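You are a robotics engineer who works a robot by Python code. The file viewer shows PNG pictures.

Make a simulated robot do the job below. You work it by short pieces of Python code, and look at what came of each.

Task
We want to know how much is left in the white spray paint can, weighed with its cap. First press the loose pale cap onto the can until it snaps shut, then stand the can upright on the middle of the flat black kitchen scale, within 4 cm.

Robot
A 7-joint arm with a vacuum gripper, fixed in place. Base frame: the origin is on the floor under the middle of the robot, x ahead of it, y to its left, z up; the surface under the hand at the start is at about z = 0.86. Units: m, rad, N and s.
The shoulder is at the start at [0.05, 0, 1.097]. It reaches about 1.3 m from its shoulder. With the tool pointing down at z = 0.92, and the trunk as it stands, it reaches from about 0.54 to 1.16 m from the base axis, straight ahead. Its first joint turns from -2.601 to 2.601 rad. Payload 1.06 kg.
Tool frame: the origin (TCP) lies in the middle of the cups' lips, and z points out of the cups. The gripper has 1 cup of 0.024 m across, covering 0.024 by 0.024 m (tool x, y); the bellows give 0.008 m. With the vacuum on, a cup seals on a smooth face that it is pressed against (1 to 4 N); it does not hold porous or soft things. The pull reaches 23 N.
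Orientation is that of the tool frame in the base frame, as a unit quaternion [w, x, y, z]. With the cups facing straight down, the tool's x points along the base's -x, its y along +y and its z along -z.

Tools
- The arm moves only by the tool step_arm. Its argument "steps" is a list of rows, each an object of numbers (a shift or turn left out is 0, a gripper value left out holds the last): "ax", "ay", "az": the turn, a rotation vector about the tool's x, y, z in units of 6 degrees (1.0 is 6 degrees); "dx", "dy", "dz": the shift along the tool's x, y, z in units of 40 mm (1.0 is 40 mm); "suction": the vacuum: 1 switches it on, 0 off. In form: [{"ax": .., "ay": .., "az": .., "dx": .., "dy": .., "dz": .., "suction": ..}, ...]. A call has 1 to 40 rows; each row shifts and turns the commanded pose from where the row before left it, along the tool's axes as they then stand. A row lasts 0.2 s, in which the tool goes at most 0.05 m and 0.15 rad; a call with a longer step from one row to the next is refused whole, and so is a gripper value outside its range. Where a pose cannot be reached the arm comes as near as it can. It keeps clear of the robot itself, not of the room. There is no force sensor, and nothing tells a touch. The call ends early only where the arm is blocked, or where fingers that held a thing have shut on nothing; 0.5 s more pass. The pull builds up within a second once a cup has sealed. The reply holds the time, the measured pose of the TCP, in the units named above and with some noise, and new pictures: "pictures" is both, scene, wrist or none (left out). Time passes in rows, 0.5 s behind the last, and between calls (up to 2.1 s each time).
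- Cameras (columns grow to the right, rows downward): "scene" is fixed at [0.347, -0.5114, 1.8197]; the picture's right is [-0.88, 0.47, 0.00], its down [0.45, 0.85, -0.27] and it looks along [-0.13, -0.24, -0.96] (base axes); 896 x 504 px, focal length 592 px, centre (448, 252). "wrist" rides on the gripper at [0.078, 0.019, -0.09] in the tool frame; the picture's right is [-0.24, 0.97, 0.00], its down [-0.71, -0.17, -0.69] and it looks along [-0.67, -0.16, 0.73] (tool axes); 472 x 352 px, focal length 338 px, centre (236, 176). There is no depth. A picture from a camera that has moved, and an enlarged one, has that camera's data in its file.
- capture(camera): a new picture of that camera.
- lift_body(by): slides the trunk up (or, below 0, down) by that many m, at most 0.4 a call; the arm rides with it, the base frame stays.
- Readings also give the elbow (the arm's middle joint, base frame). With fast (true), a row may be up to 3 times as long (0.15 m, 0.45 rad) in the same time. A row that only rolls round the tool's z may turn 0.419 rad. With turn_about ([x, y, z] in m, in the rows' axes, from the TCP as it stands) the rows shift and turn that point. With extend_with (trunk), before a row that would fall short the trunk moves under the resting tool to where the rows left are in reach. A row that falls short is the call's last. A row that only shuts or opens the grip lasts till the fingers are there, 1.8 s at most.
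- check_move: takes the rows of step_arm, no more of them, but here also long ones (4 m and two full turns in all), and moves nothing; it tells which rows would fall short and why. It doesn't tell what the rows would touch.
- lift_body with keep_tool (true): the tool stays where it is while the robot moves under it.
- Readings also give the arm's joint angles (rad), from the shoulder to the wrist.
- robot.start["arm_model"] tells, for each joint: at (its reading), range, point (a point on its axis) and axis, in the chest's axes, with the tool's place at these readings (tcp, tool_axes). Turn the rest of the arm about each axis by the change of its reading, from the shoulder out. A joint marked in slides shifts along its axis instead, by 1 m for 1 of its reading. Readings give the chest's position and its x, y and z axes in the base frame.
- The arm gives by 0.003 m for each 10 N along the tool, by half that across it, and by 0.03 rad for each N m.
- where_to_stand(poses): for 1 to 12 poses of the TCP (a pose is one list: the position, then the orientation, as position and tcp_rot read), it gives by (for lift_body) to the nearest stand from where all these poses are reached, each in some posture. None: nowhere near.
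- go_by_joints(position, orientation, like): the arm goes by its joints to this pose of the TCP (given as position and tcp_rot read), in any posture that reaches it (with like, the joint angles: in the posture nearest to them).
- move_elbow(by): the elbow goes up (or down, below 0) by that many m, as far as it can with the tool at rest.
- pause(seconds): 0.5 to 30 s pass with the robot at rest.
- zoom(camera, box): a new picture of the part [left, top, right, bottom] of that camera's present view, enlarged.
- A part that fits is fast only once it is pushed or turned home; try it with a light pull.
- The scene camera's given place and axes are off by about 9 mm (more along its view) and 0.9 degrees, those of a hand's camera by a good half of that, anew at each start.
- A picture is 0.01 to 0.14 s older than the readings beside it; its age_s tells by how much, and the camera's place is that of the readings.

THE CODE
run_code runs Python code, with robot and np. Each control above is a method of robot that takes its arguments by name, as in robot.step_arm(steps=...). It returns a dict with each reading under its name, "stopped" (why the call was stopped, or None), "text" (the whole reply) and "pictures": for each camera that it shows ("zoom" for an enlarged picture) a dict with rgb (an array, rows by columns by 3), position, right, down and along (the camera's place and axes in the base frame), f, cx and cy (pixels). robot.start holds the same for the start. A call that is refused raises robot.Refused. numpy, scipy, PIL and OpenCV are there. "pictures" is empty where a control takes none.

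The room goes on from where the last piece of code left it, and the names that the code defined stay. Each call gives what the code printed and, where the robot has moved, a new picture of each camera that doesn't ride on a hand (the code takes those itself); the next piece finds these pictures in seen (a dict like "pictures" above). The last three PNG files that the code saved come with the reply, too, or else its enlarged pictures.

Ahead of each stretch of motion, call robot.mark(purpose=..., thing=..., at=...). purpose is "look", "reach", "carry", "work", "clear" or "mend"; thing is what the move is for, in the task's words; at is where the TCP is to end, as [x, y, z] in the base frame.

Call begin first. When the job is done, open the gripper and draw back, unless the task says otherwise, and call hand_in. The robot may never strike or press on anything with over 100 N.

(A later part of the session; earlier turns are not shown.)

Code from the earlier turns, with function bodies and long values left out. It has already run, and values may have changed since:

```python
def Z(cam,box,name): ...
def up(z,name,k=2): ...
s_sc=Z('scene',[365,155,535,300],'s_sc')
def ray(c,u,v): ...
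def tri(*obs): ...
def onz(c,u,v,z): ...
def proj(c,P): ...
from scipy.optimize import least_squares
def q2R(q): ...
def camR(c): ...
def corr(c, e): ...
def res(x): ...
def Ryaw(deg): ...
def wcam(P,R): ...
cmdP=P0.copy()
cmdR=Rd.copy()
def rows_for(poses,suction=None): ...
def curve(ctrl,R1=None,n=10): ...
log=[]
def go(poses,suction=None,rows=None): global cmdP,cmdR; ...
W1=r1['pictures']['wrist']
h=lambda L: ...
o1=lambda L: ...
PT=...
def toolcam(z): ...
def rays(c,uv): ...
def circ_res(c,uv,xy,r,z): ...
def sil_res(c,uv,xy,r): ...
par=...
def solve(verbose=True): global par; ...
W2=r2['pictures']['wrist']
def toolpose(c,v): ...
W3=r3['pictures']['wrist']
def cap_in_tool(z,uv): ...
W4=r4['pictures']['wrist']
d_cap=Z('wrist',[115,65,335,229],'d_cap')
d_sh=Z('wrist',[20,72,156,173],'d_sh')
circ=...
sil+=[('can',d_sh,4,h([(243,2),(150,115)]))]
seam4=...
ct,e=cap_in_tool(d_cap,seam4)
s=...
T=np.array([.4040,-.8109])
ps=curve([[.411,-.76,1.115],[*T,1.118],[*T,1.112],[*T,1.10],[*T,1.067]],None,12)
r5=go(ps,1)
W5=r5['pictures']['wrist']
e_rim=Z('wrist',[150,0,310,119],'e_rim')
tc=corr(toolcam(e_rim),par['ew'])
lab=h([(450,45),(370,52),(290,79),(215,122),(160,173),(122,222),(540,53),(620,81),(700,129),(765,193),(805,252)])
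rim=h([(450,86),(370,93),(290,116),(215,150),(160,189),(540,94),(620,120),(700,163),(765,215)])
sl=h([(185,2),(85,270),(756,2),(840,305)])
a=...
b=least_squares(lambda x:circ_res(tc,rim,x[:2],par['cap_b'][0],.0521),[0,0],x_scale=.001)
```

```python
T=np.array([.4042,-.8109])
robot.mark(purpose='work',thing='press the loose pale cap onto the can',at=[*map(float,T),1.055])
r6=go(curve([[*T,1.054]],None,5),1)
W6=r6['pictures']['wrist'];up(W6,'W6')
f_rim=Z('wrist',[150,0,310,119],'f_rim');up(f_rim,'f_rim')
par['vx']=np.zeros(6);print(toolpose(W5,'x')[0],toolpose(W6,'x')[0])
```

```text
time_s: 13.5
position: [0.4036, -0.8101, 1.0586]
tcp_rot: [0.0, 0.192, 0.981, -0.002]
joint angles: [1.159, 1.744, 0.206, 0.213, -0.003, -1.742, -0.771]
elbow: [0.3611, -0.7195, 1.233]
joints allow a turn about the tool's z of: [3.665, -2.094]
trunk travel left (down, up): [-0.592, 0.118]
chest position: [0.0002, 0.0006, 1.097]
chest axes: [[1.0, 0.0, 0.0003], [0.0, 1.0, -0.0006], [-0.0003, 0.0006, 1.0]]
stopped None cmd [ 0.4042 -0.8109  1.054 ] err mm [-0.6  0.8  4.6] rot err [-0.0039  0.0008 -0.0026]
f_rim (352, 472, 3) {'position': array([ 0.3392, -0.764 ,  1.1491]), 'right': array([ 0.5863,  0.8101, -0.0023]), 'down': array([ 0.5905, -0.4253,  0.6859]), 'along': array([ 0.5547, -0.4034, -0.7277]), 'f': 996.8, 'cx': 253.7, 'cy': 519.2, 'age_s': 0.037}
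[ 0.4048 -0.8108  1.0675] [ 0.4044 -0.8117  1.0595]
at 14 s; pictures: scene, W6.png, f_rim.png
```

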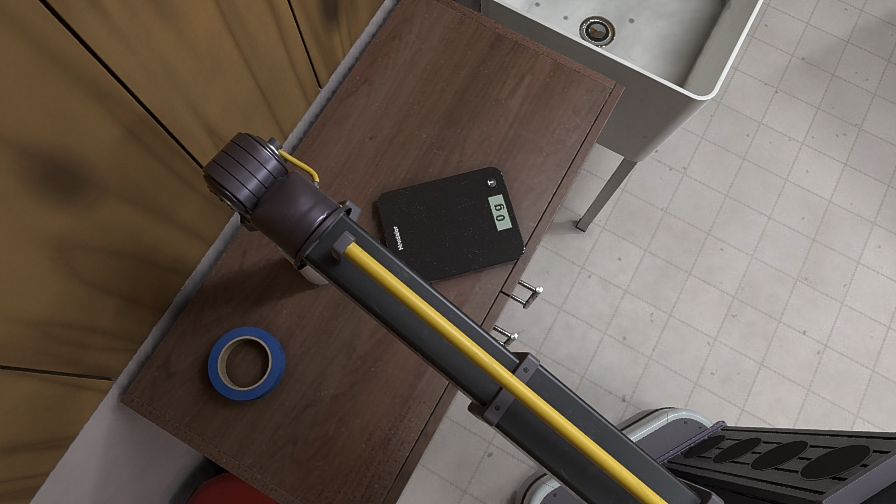

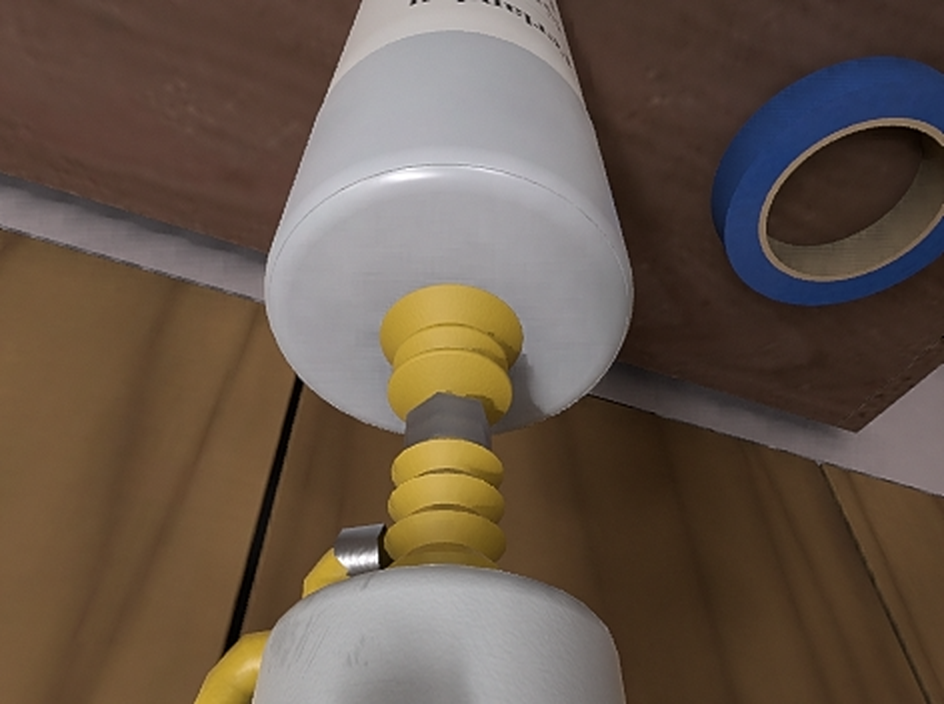

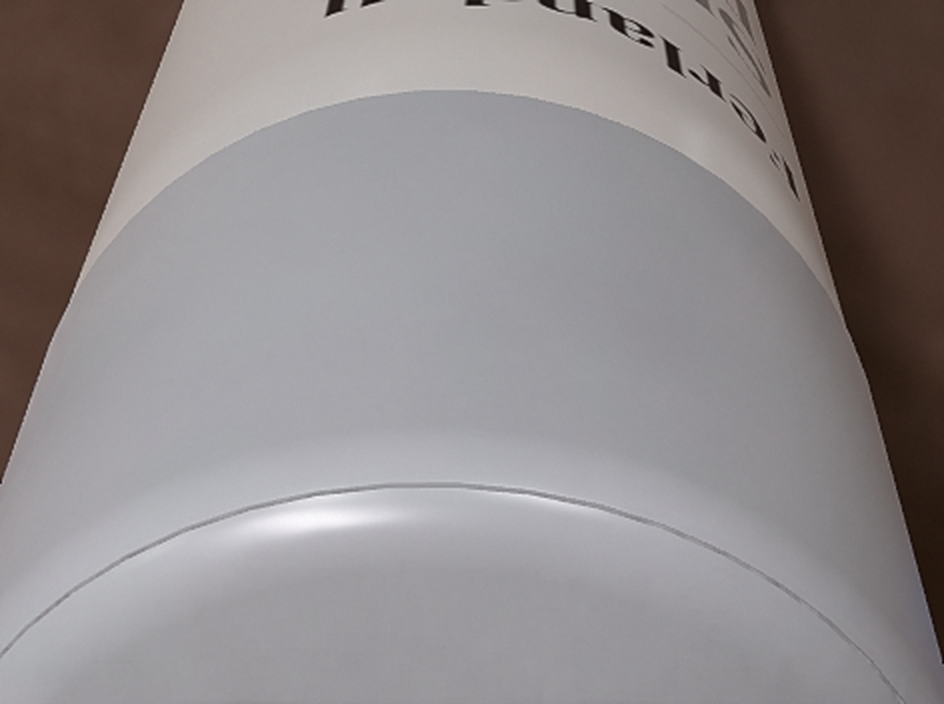

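```python
robot.mark(purpose='work',thing='press the loose pale cap onto the can',at=[*map(float,T),1.056])
r7=go(curve([[*T,1.045]],None,4),1)
W7=r7['pictures']['wrist'];up(W7,'W7')
g_rim=Z('wrist',[150,0,310,119],'g_rim');up(g_rim,'g_rim')
print(toolpose(W7,'x')[0])
```

```text
time_s: 14.7
position: [0.4023, -0.8098, 1.0536]
tcp_rot: [0.0, 0.192, 0.981, -0.002]
joint angles: [1.159, 1.738, 0.204, 0.213, -0.002, -1.737, -0.771]
elbow: [0.362, -0.7188, 1.2304]
joints allow a turn about the tool's z of: [3.665, -2.094]
trunk travel left (down, up): [-0.592, 0.118]
chest position: [-0.0015, 0.0013, 1.0965]
chest axes: [[1.0, 0.0, 0.0006], [0.0, 1.0, -0.0013], [-0.0006, 0.0013, 1.0]]
stopped None cmd [ 0.4042 -0.8109  1.045 ] err mm [-1.9  1.1  8.6] rot err [-0.0039  0.0008 -0.0026]
g_rim (352, 472, 3) {'position': array([ 0.3391, -0.7638,  1.1443]), 'right': array([ 0.5848,  0.8112, -0.0033]), 'down': array([ 0.591 , -0.4233,  0.6866]), 'along': array([ 0.5556, -0.4035, -0.7271]), 'f': 996.8, 'cx': 253.7, 'cy': 519.2, 'age_s': 0.041}
[ 0.4044 -0.8115  1.0548]
at 15 s; pictures: scene, W7.png, g_rim.png
```

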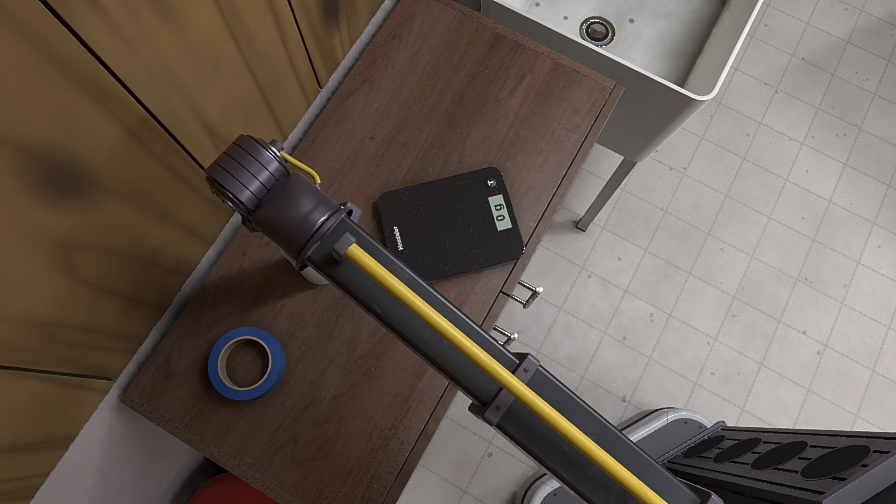

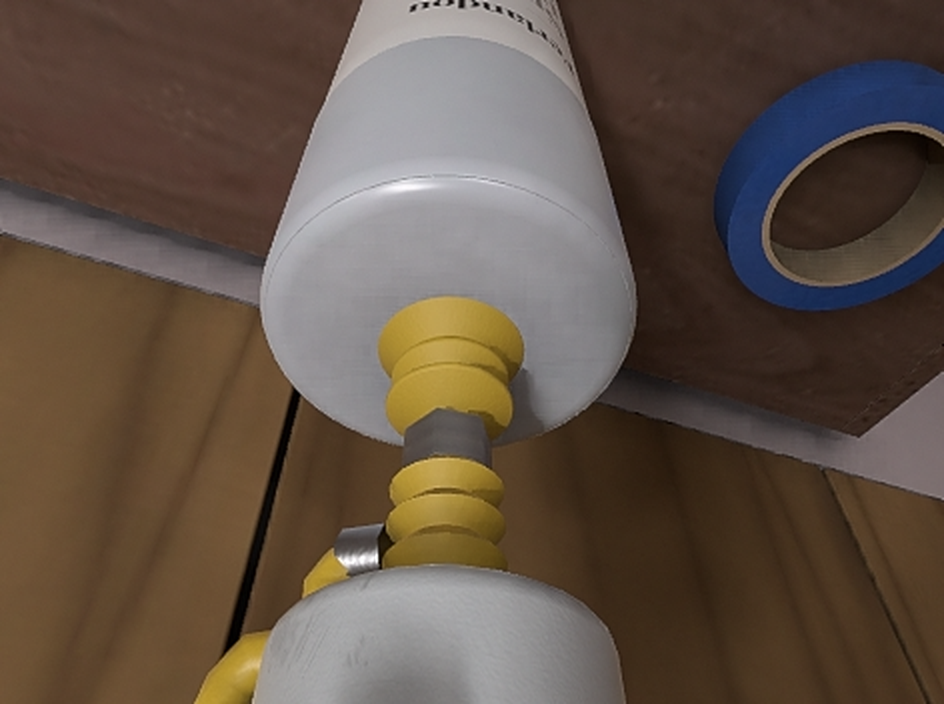

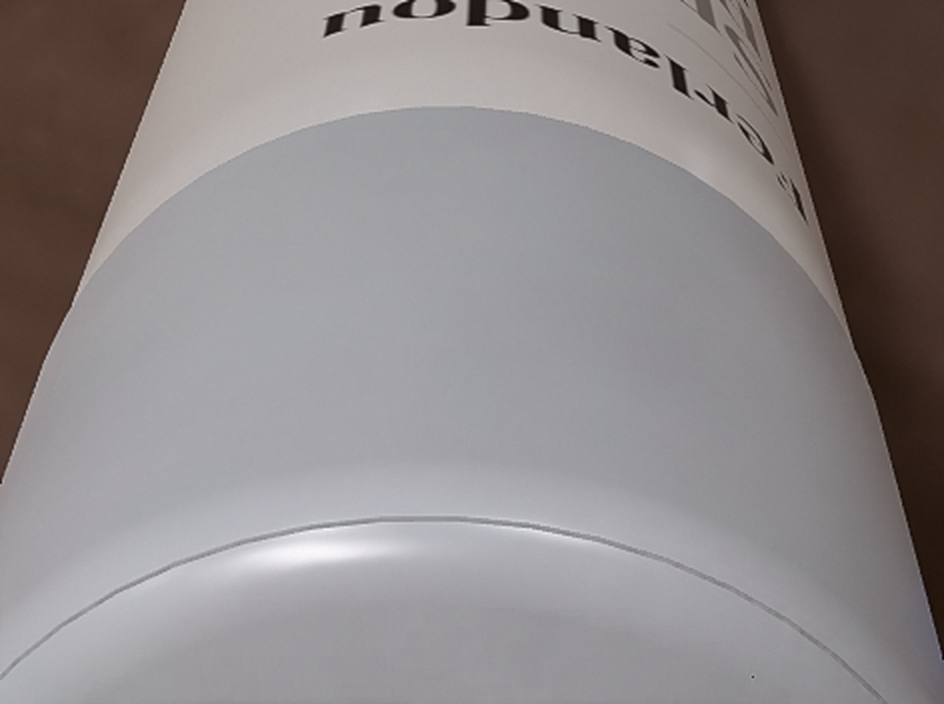

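```python
robot.mark(purpose='work',thing='press the loose pale cap onto the can',at=[*map(float,T),1.051])
r8=go(curve([[*T,1.038]],None,3),1)
W8=r8['pictures']['wrist'];up(W8,'W8')
h_rim=Z('wrist',[150,0,310,119],'h_rim');up(h_rim,'h_rim')
print(toolpose(W8,'x')[0])
```

```text
time_s: 15.6
position: [0.4043, -0.8086, 1.0492]
tcp_rot: [0.0, 0.193, 0.981, -0.002]
joint angles: [1.159, 1.733, 0.204, 0.211, -0.002, -1.731, -0.771]
elbow: [0.3664, -0.7201, 1.2237]
joints allow a turn about the tool's z of: [3.665, -2.094]
trunk travel left (down, up): [-0.592, 0.118]
chest position: [-0.0016, 0.0016, 1.0965]
chest axes: [[1.0, 0.0, 0.0007], [0.0, 1.0, -0.0015], [-0.0007, 0.0015, 1.0]]
stopped None cmd [ 0.4042 -0.8109  1.038 ] err mm [ 0.1  2.3 11.2] rot err [-0.0039  0.0008 -0.0045]
h_rim (352, 472, 3) {'position': array([ 0.3383, -0.762 ,  1.1397]), 'right': array([ 0.5869,  0.8097, -0.0034]), 'down': array([ 0.5897, -0.4245,  0.6871]), 'along': array([ 0.5548, -0.4052, -0.7266]), 'f': 996.8, 'cx': 253.7, 'cy': 519.2, 'age_s': 0.027}
[ 0.4035 -0.8099  1.0503]
at 16 s; pictures: scene, W8.png, h_rim.png
```

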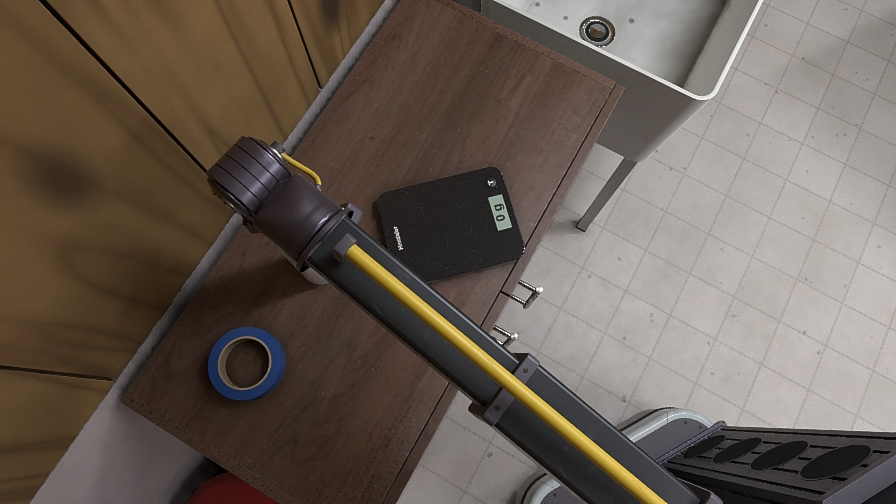

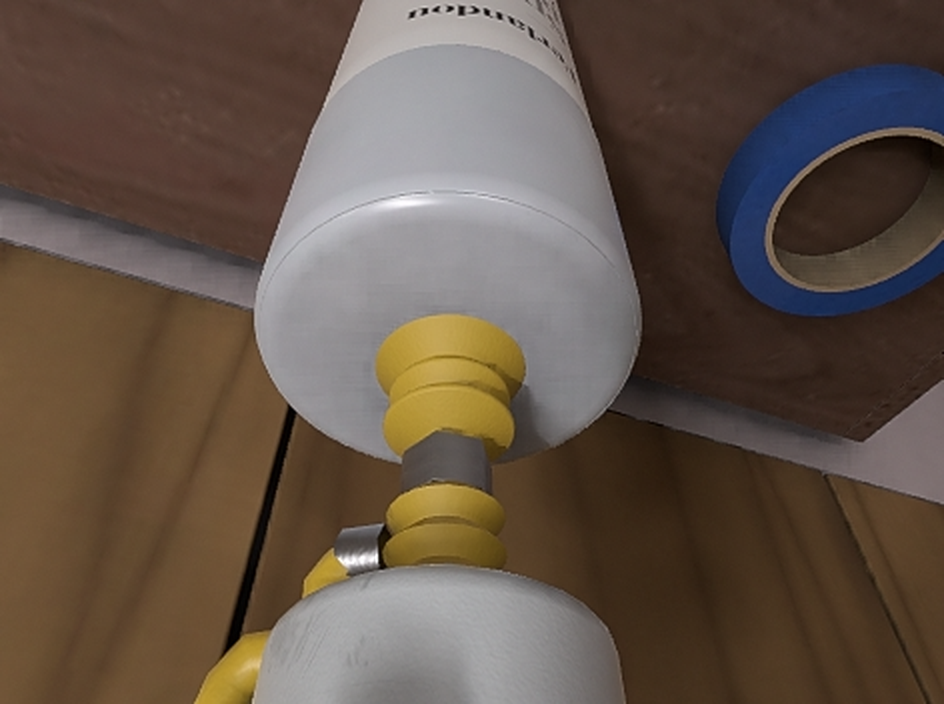

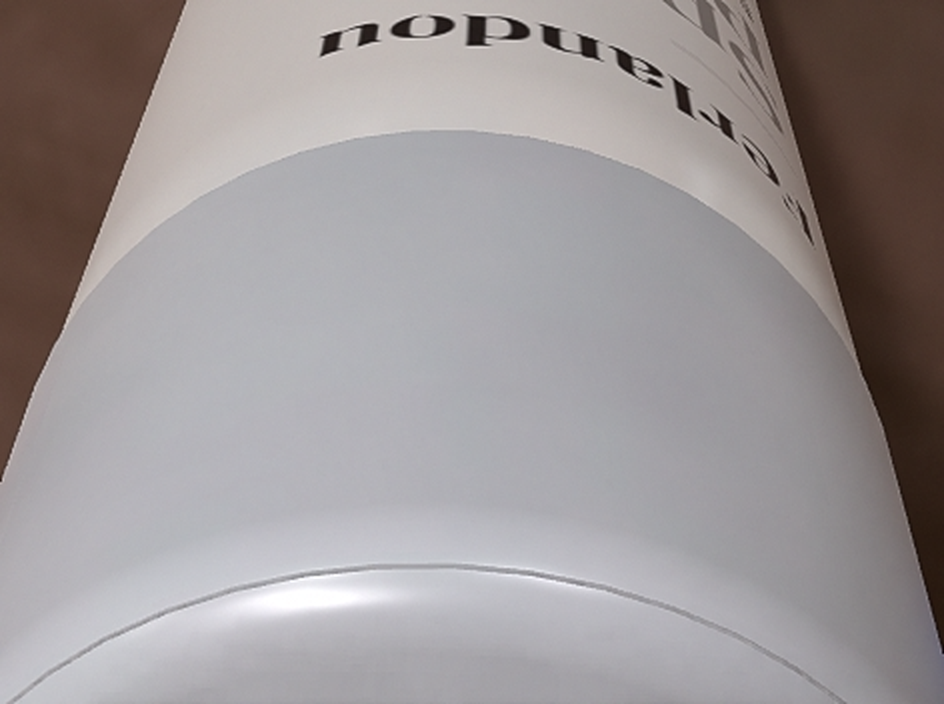

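```python
sc=corr(s_sc,par['es'])
E=[[(230,127),(570,43)],[(632,75),(706,310)],[(680,362),(315,458)],[(258,425),(197,180)]]
L=[[onz(sc,*p,.877)[:2] for p in e] for e in E]
def X(a,b):
    t=np.linalg.solve(np.c_[a[1]-a[0],b[0]-b[1]],b[0]-a[0]);return a[0]+t[0]*(a[1]-a[0])
Cn=np.array([X(L[i],L[(i+1)%4]) for i in range(4)]);SC=Cn.mean(0);print(Cn,SC,np.linalg.norm(Cn-np.roll(Cn,1,0),axis=1))
robot.mark(purpose='work',thing='light pull on the cap of the white spray paint can',at=[*map(float,T),1.07])
r9=go(curve([[*T,1.071]],None,7),1)
W9=r9['pictures']['wrist'];up(W9,'W9')
i_rim=Z('wrist',[150,0,310,119],'i_rim');up(i_rim,'i_rim')
i_s=Z('scene',[270,210,355,294],'i_s')
print(toolpose(W9,'x')[0])
```

```text
[[ 0.0575 -0.8292]
 [ 0.0956 -0.6633]
 [ 0.3096 -0.7114]
 [ 0.2712 -0.8775]] [ 0.1835 -0.7703] [0.2191 0.1701 0.2193 0.1704]
time_s: 17.1
position: [0.4033, -0.8102, 1.0711]
tcp_rot: [-0.001, 0.192, 0.981, 0.0]
joint angles: [1.159, 1.759, 0.206, 0.213, -0.003, -1.759, -0.771]
elbow: [0.3625, -0.7215, 1.2464]
joints allow a turn about the tool's z of: [3.665, -2.094]
trunk travel left (down, up): [-0.592, 0.118]
chest position: [0.0006, -0.0006, 1.0978]
chest axes: [[1.0, 0.0, -0.0001], [0.0, 1.0, 0.0003], [0.0001, -0.0003, 1.0]]
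stopped None cmd [ 0.4042 -0.8109  1.071 ] err mm [-0.9  0.7  0.1] rot err [ 0.0004  0.002  -0.0026]
i_rim (352, 472, 3) {'position': array([ 0.3392, -0.764 ,  1.1607]), 'right': array([ 0.5863,  0.8101, -0.0024]), 'down': array([ 0.592 , -0.4264,  0.6839]), 'along': array([ 0.553 , -0.4024, -0.7296]), 'f': 996.8, 'cx': 253.7, 'cy': 519.2, 'age_s': 0.049}
i_s (504, 896, 3) {'position': array([ 0.347 , -0.5114,  1.8197]), 'right': array([-0.8839,  0.4677,  0.    ]), 'down': array([ 0.4505,  0.8516, -0.2681]), 'along': array([-0.1254, -0.2369, -0.9634]), 'f': 3549.7, 'cx': 1261.0, 'cy': 252.0, 'age_s': 0.055}
[ 0.4042 -0.8115  1.0709]
at 17 s; pictures: scene, W9.png, i_rim.png, i_s.png
```

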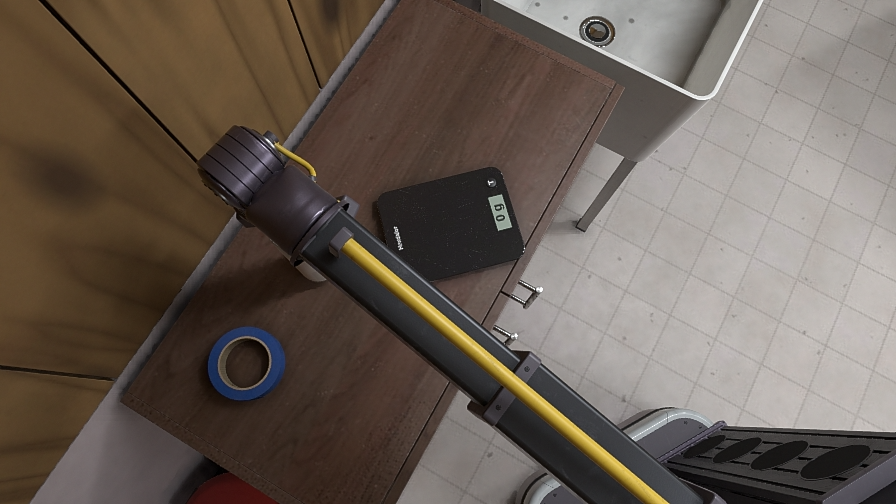

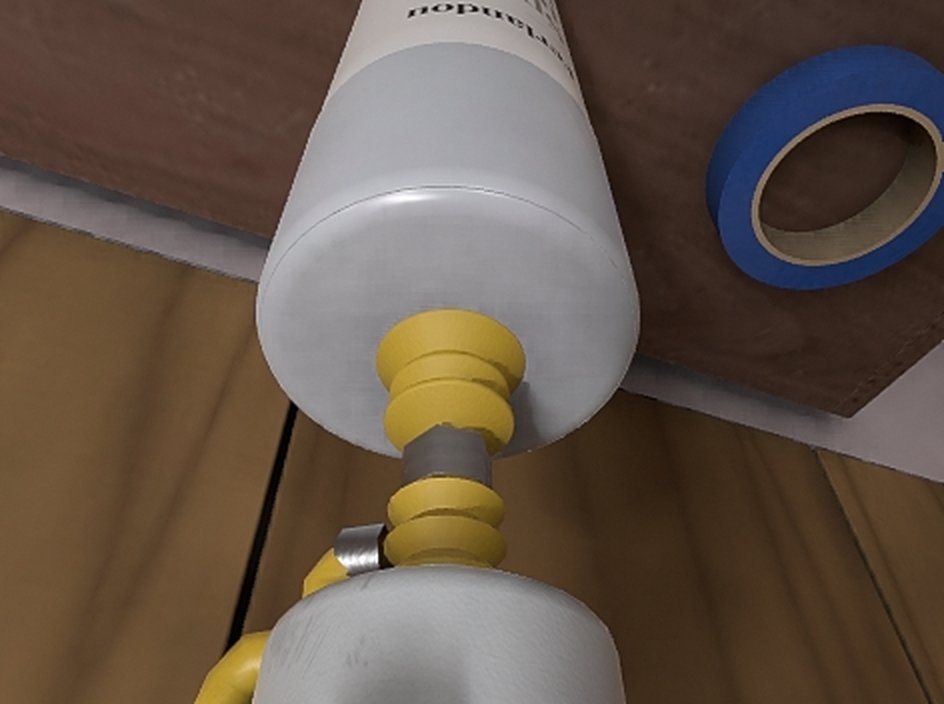

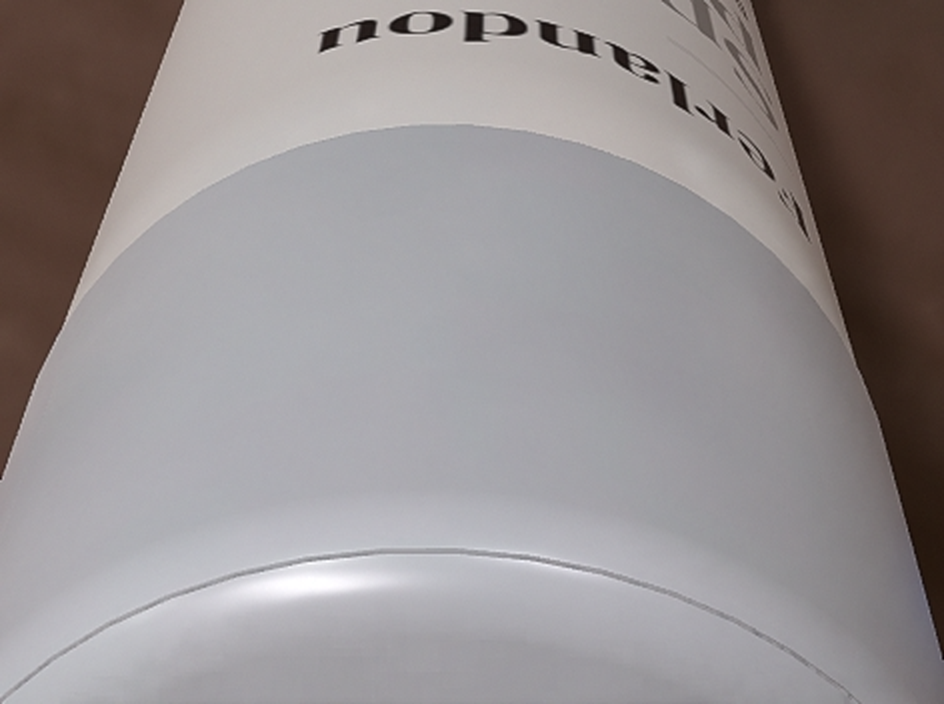

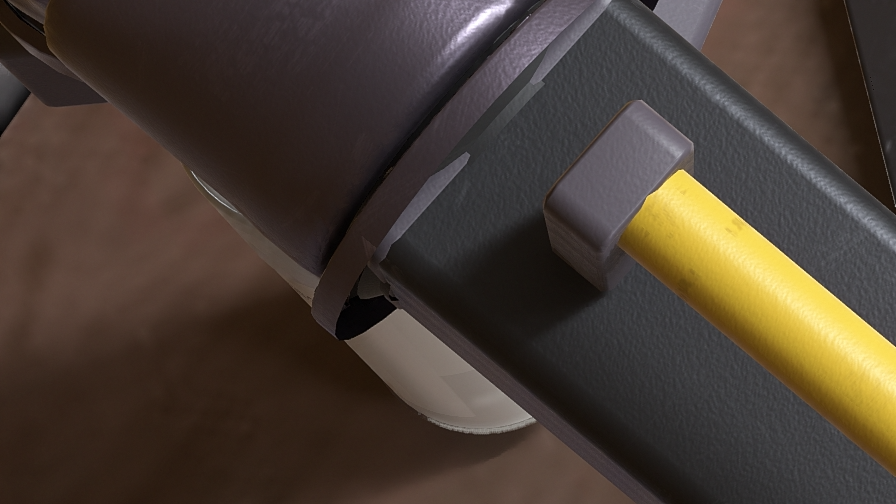

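```python
G=SC+[.0007,0]
ps=curve([[*T,1.11],[*(T*.5+G*.5),1.11],[*G,1.125],[*G,1.10],[*G,1.0683]],None,20)
for P,_ in ps: print(np.round(np.linalg.norm(P[:2]-G)*1000,1),np.round((P[2]-1.0697)*1000,1),end=' | ')
robot.mark(purpose='carry',thing='white spray paint can',at=[*map(float,G),1.069])
r10=go(ps,1)
W10=r10['pictures']['wrist'];up(W10,'W10')
j_s=Z('scene',[365,155,535,300],'j_s')
print(toolpose(W10,'x')[0])
```

```text
223.6 2.9 | 222.4 7.5 | 217.9 13.9 | 209.2 20.1 | 197.0 25.3 | 182.0 29.7 | 164.9 33.3 | 146.2 36.3 | 126.4 38.5 | 106.0 40.1 | 85.6 40.8 | 65.6 40.7 | 46.7 39.4 | 29.5 36.5 | 14.9 31.2 | 4.8 22.7 | 0.9 12.8 | 0.1 5.0 | 0.0 0.2 | 0.0 -1.4 | time_s: 21.5
position: [0.183, -0.7702, 1.0727]
tcp_rot: [0.0, 0.192, 0.981, -0.001]
joint angles: [1.398, 1.784, 0.157, 0.162, -0.003, -1.782, -1.012]
elbow: [0.1664, -0.675, 1.2466]
joints allow a turn about the tool's z of: [4.014, -1.92]
trunk travel left (down, up): [-0.592, 0.118]
chest position: [-0.0007, 0.0002, 1.0969]
chest axes: [[1.0, 0.0, 0.0002], [0.0, 1.0, -0.0005], [-0.0002, 0.0005, 1.0]]
stopped None cmd [ 0.1842 -0.7703  1.0683] err mm [-1.1949  0.146   4.4   ] rot err [-0.002   0.0004 -0.0026]
j_s (504, 896, 3) {'position': array([ 0.347 , -0.5114,  1.8197]), 'right': array([-0.8839,  0.4677,  0.    ]), 'down': array([ 0.4505,  0.8516, -0.2681]), 'along': array([-0.1254, -0.2369, -0.9634]), 'f': 2056.4, 'cx': 441.0, 'cy': 337.2, 'age_s': 0.086}
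[ 0.1832 -0.7704  1.0735]
at 21 s; pictures: scene, W10.png, j_s.png
```

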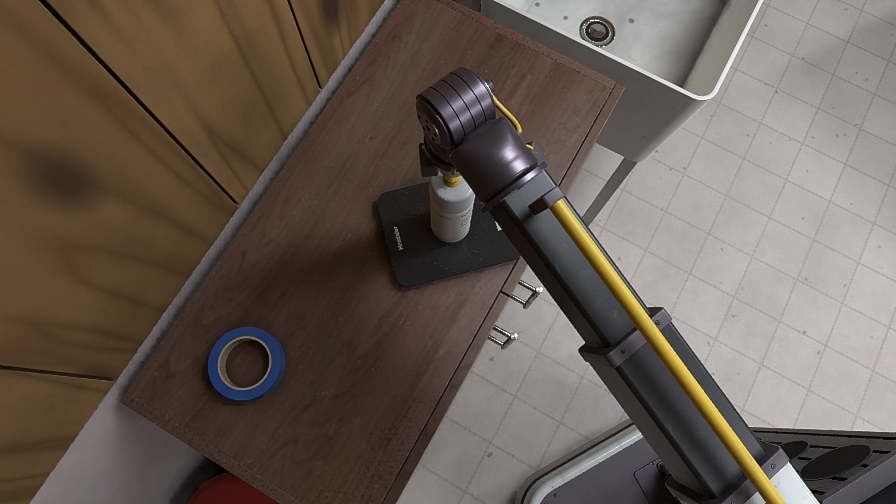

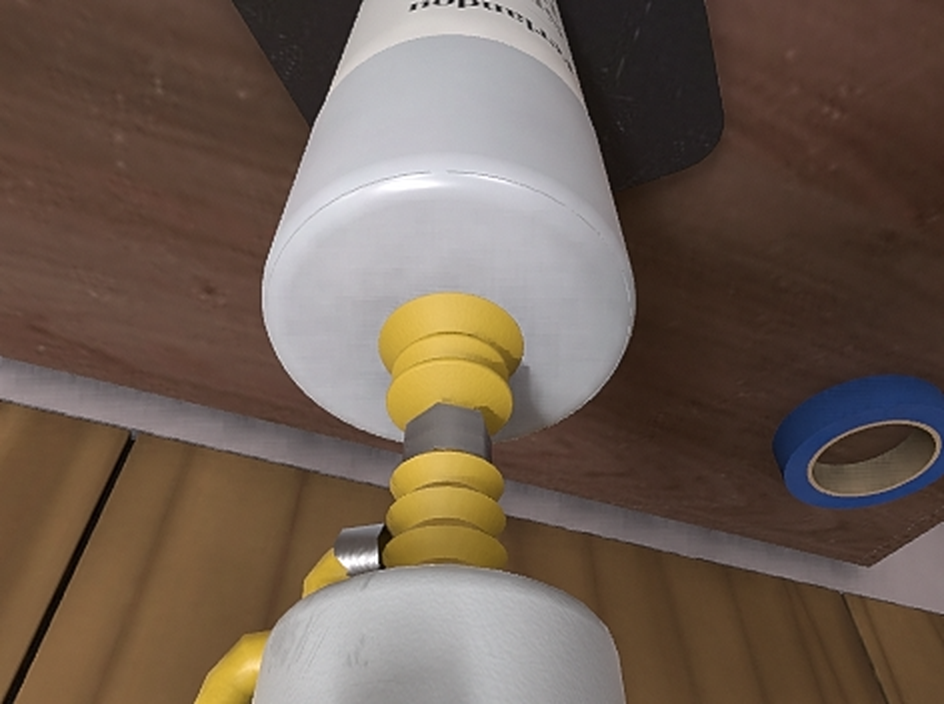

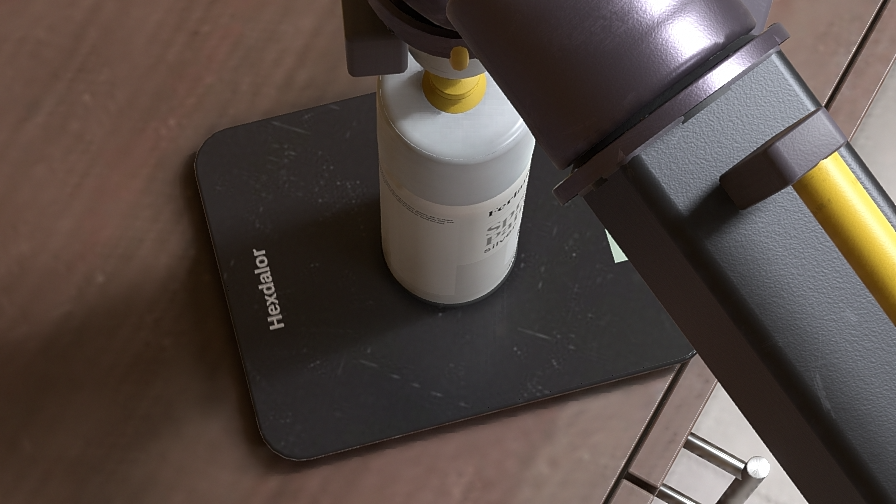

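```python
robot.mark(purpose='clear',thing='white spray paint can',at=[.13,-.76,1.19])
ps=[(cmdP.copy(),cmdR)]*3+curve([[*G,1.13],[*G,1.17],[.13,-.76,1.19]],None,11)
r11=go(ps,0)
W11=r11['pictures']['wrist'];up(W11,'W11')
k_s=Z('scene',[365,155,535,300],'k_s')
k_c=Z('scene',[410,163,495,247],'k_c')
```

```text
time_s: 24.9
position: [0.1307, -0.7584, 1.1904]
tcp_rot: [0.0, 0.192, 0.981, -0.001]
joint angles: [1.464, 1.93, 0.164, 0.171, -0.002, -1.927, -1.079]
elbow: [0.1196, -0.6642, 1.3502]
joints allow a turn about the tool's z of: [4.014, -1.92]
trunk travel left (down, up): [-0.592, 0.118]
chest position: [-0.0005, -0.0003, 1.0967]
chest axes: [[1.0, 0.0, 0.0001], [0.0, 1.0, 0.0001], [-0.0001, -0.0001, 1.0]]
stopped None cmd [ 0.13 -0.76  1.19] err mm [0.7 1.6 0.4] rot err [-0.002   0.0004 -0.0026]
k_s (504, 896, 3) {'position': array([ 0.347 , -0.5114,  1.8197]), 'right': array([-0.8839,  0.4677,  0.    ]), 'down': array([ 0.4505,  0.8516, -0.2681]), 'along': array([-0.1254, -0.2369, -0.9634]), 'f': 2056.4, 'cx': 441.0, 'cy': 337.2, 'age_s': 0.098}
k_c (504, 896, 3) {'position': array([ 0.347 , -0.5114,  1.8197]), 'right': array([-0.8839,  0.4677,  0.    ]), 'down': array([ 0.4505,  0.8516, -0.2681]), 'along': array([-0.1254, -0.2369, -0.9634]), 'f': 3549.7, 'cx': 421.0, 'cy': 534.0, 'age_s': 0.098}
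at 25 s; pictures: scene, W11.png, k_s.png, k_c.png
```

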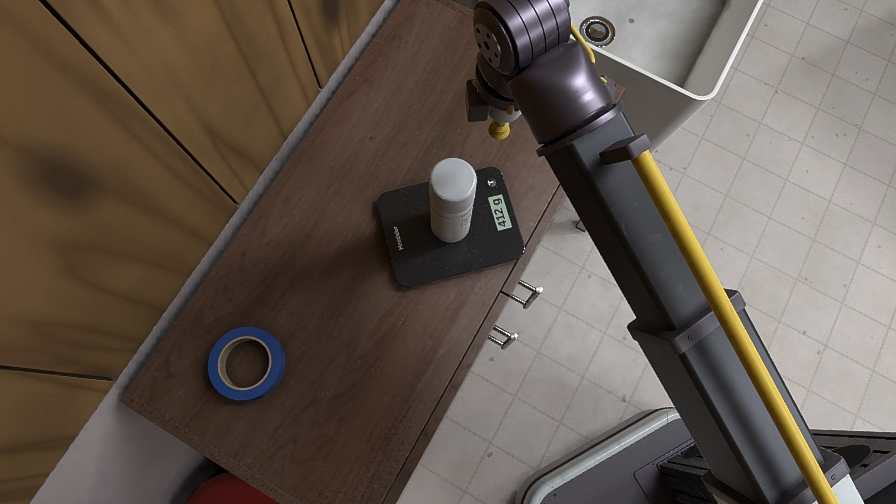

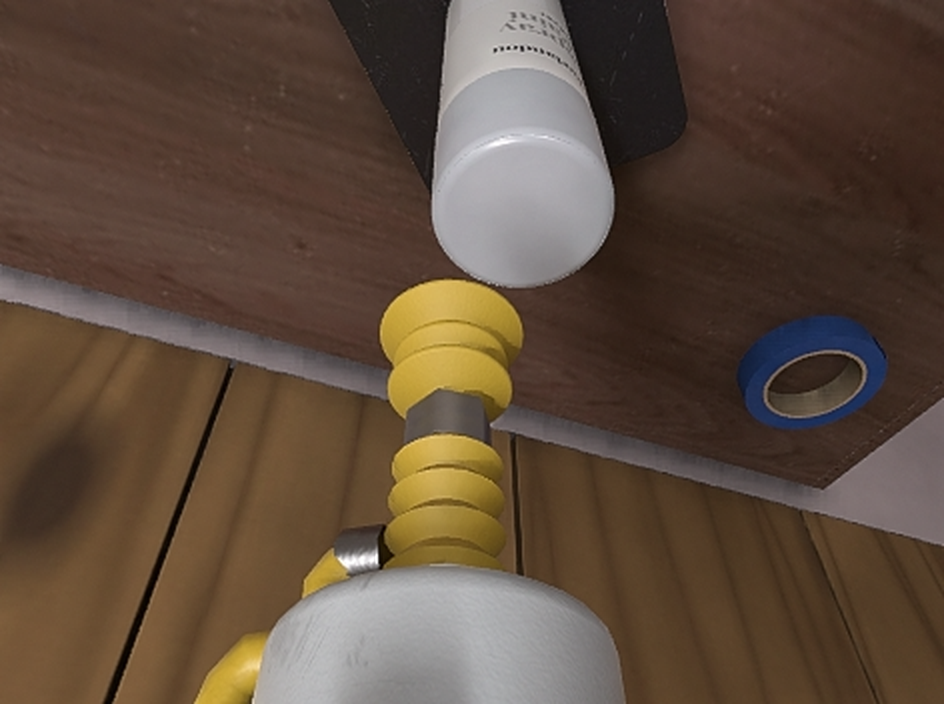

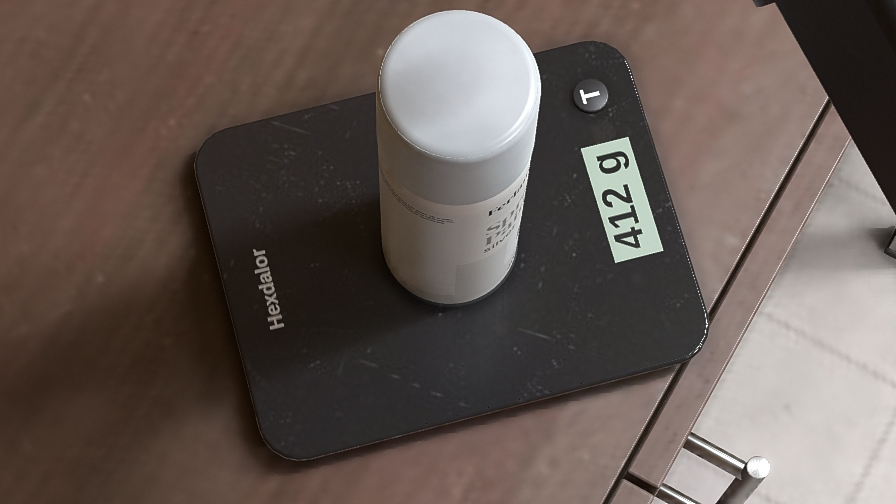

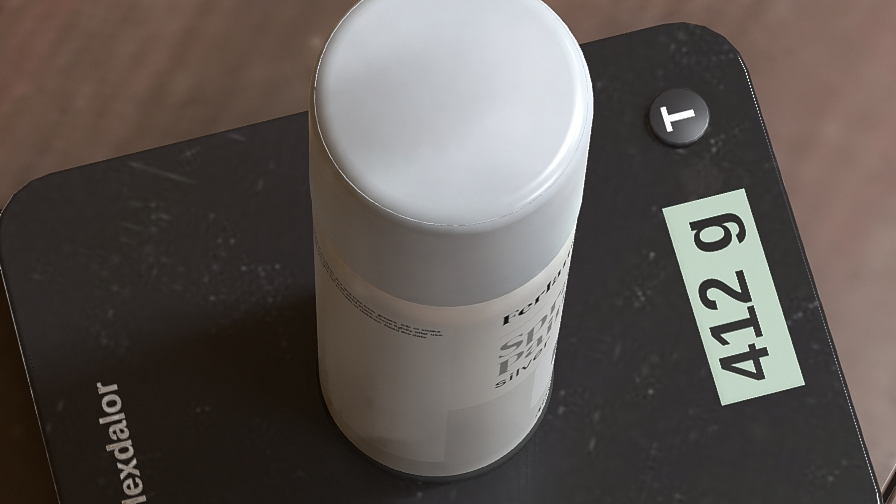

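```python
kc=corr(k_c,par['es'])
s=least_squares(lambda x:circ_res(kc,o1([(322,400),(350,445),(400,472),(440,476),(490,463),(530,430)]),x,.032,.881),SC,x_scale=.001)
print(s.x,np.linalg.norm(s.x-SC)*1000,'mm; cap top',onz(corr(k_s,par['es']),459,84,1.075))
```

```text
[ 0.1839 -0.7708] 0.6290837310826254 mm; cap top [ 0.1834 -0.7696  1.075 ]
at 25 s; pictures: none, as the robot has not moved
```

Request:
hand_in()

```text
Handed in.
```

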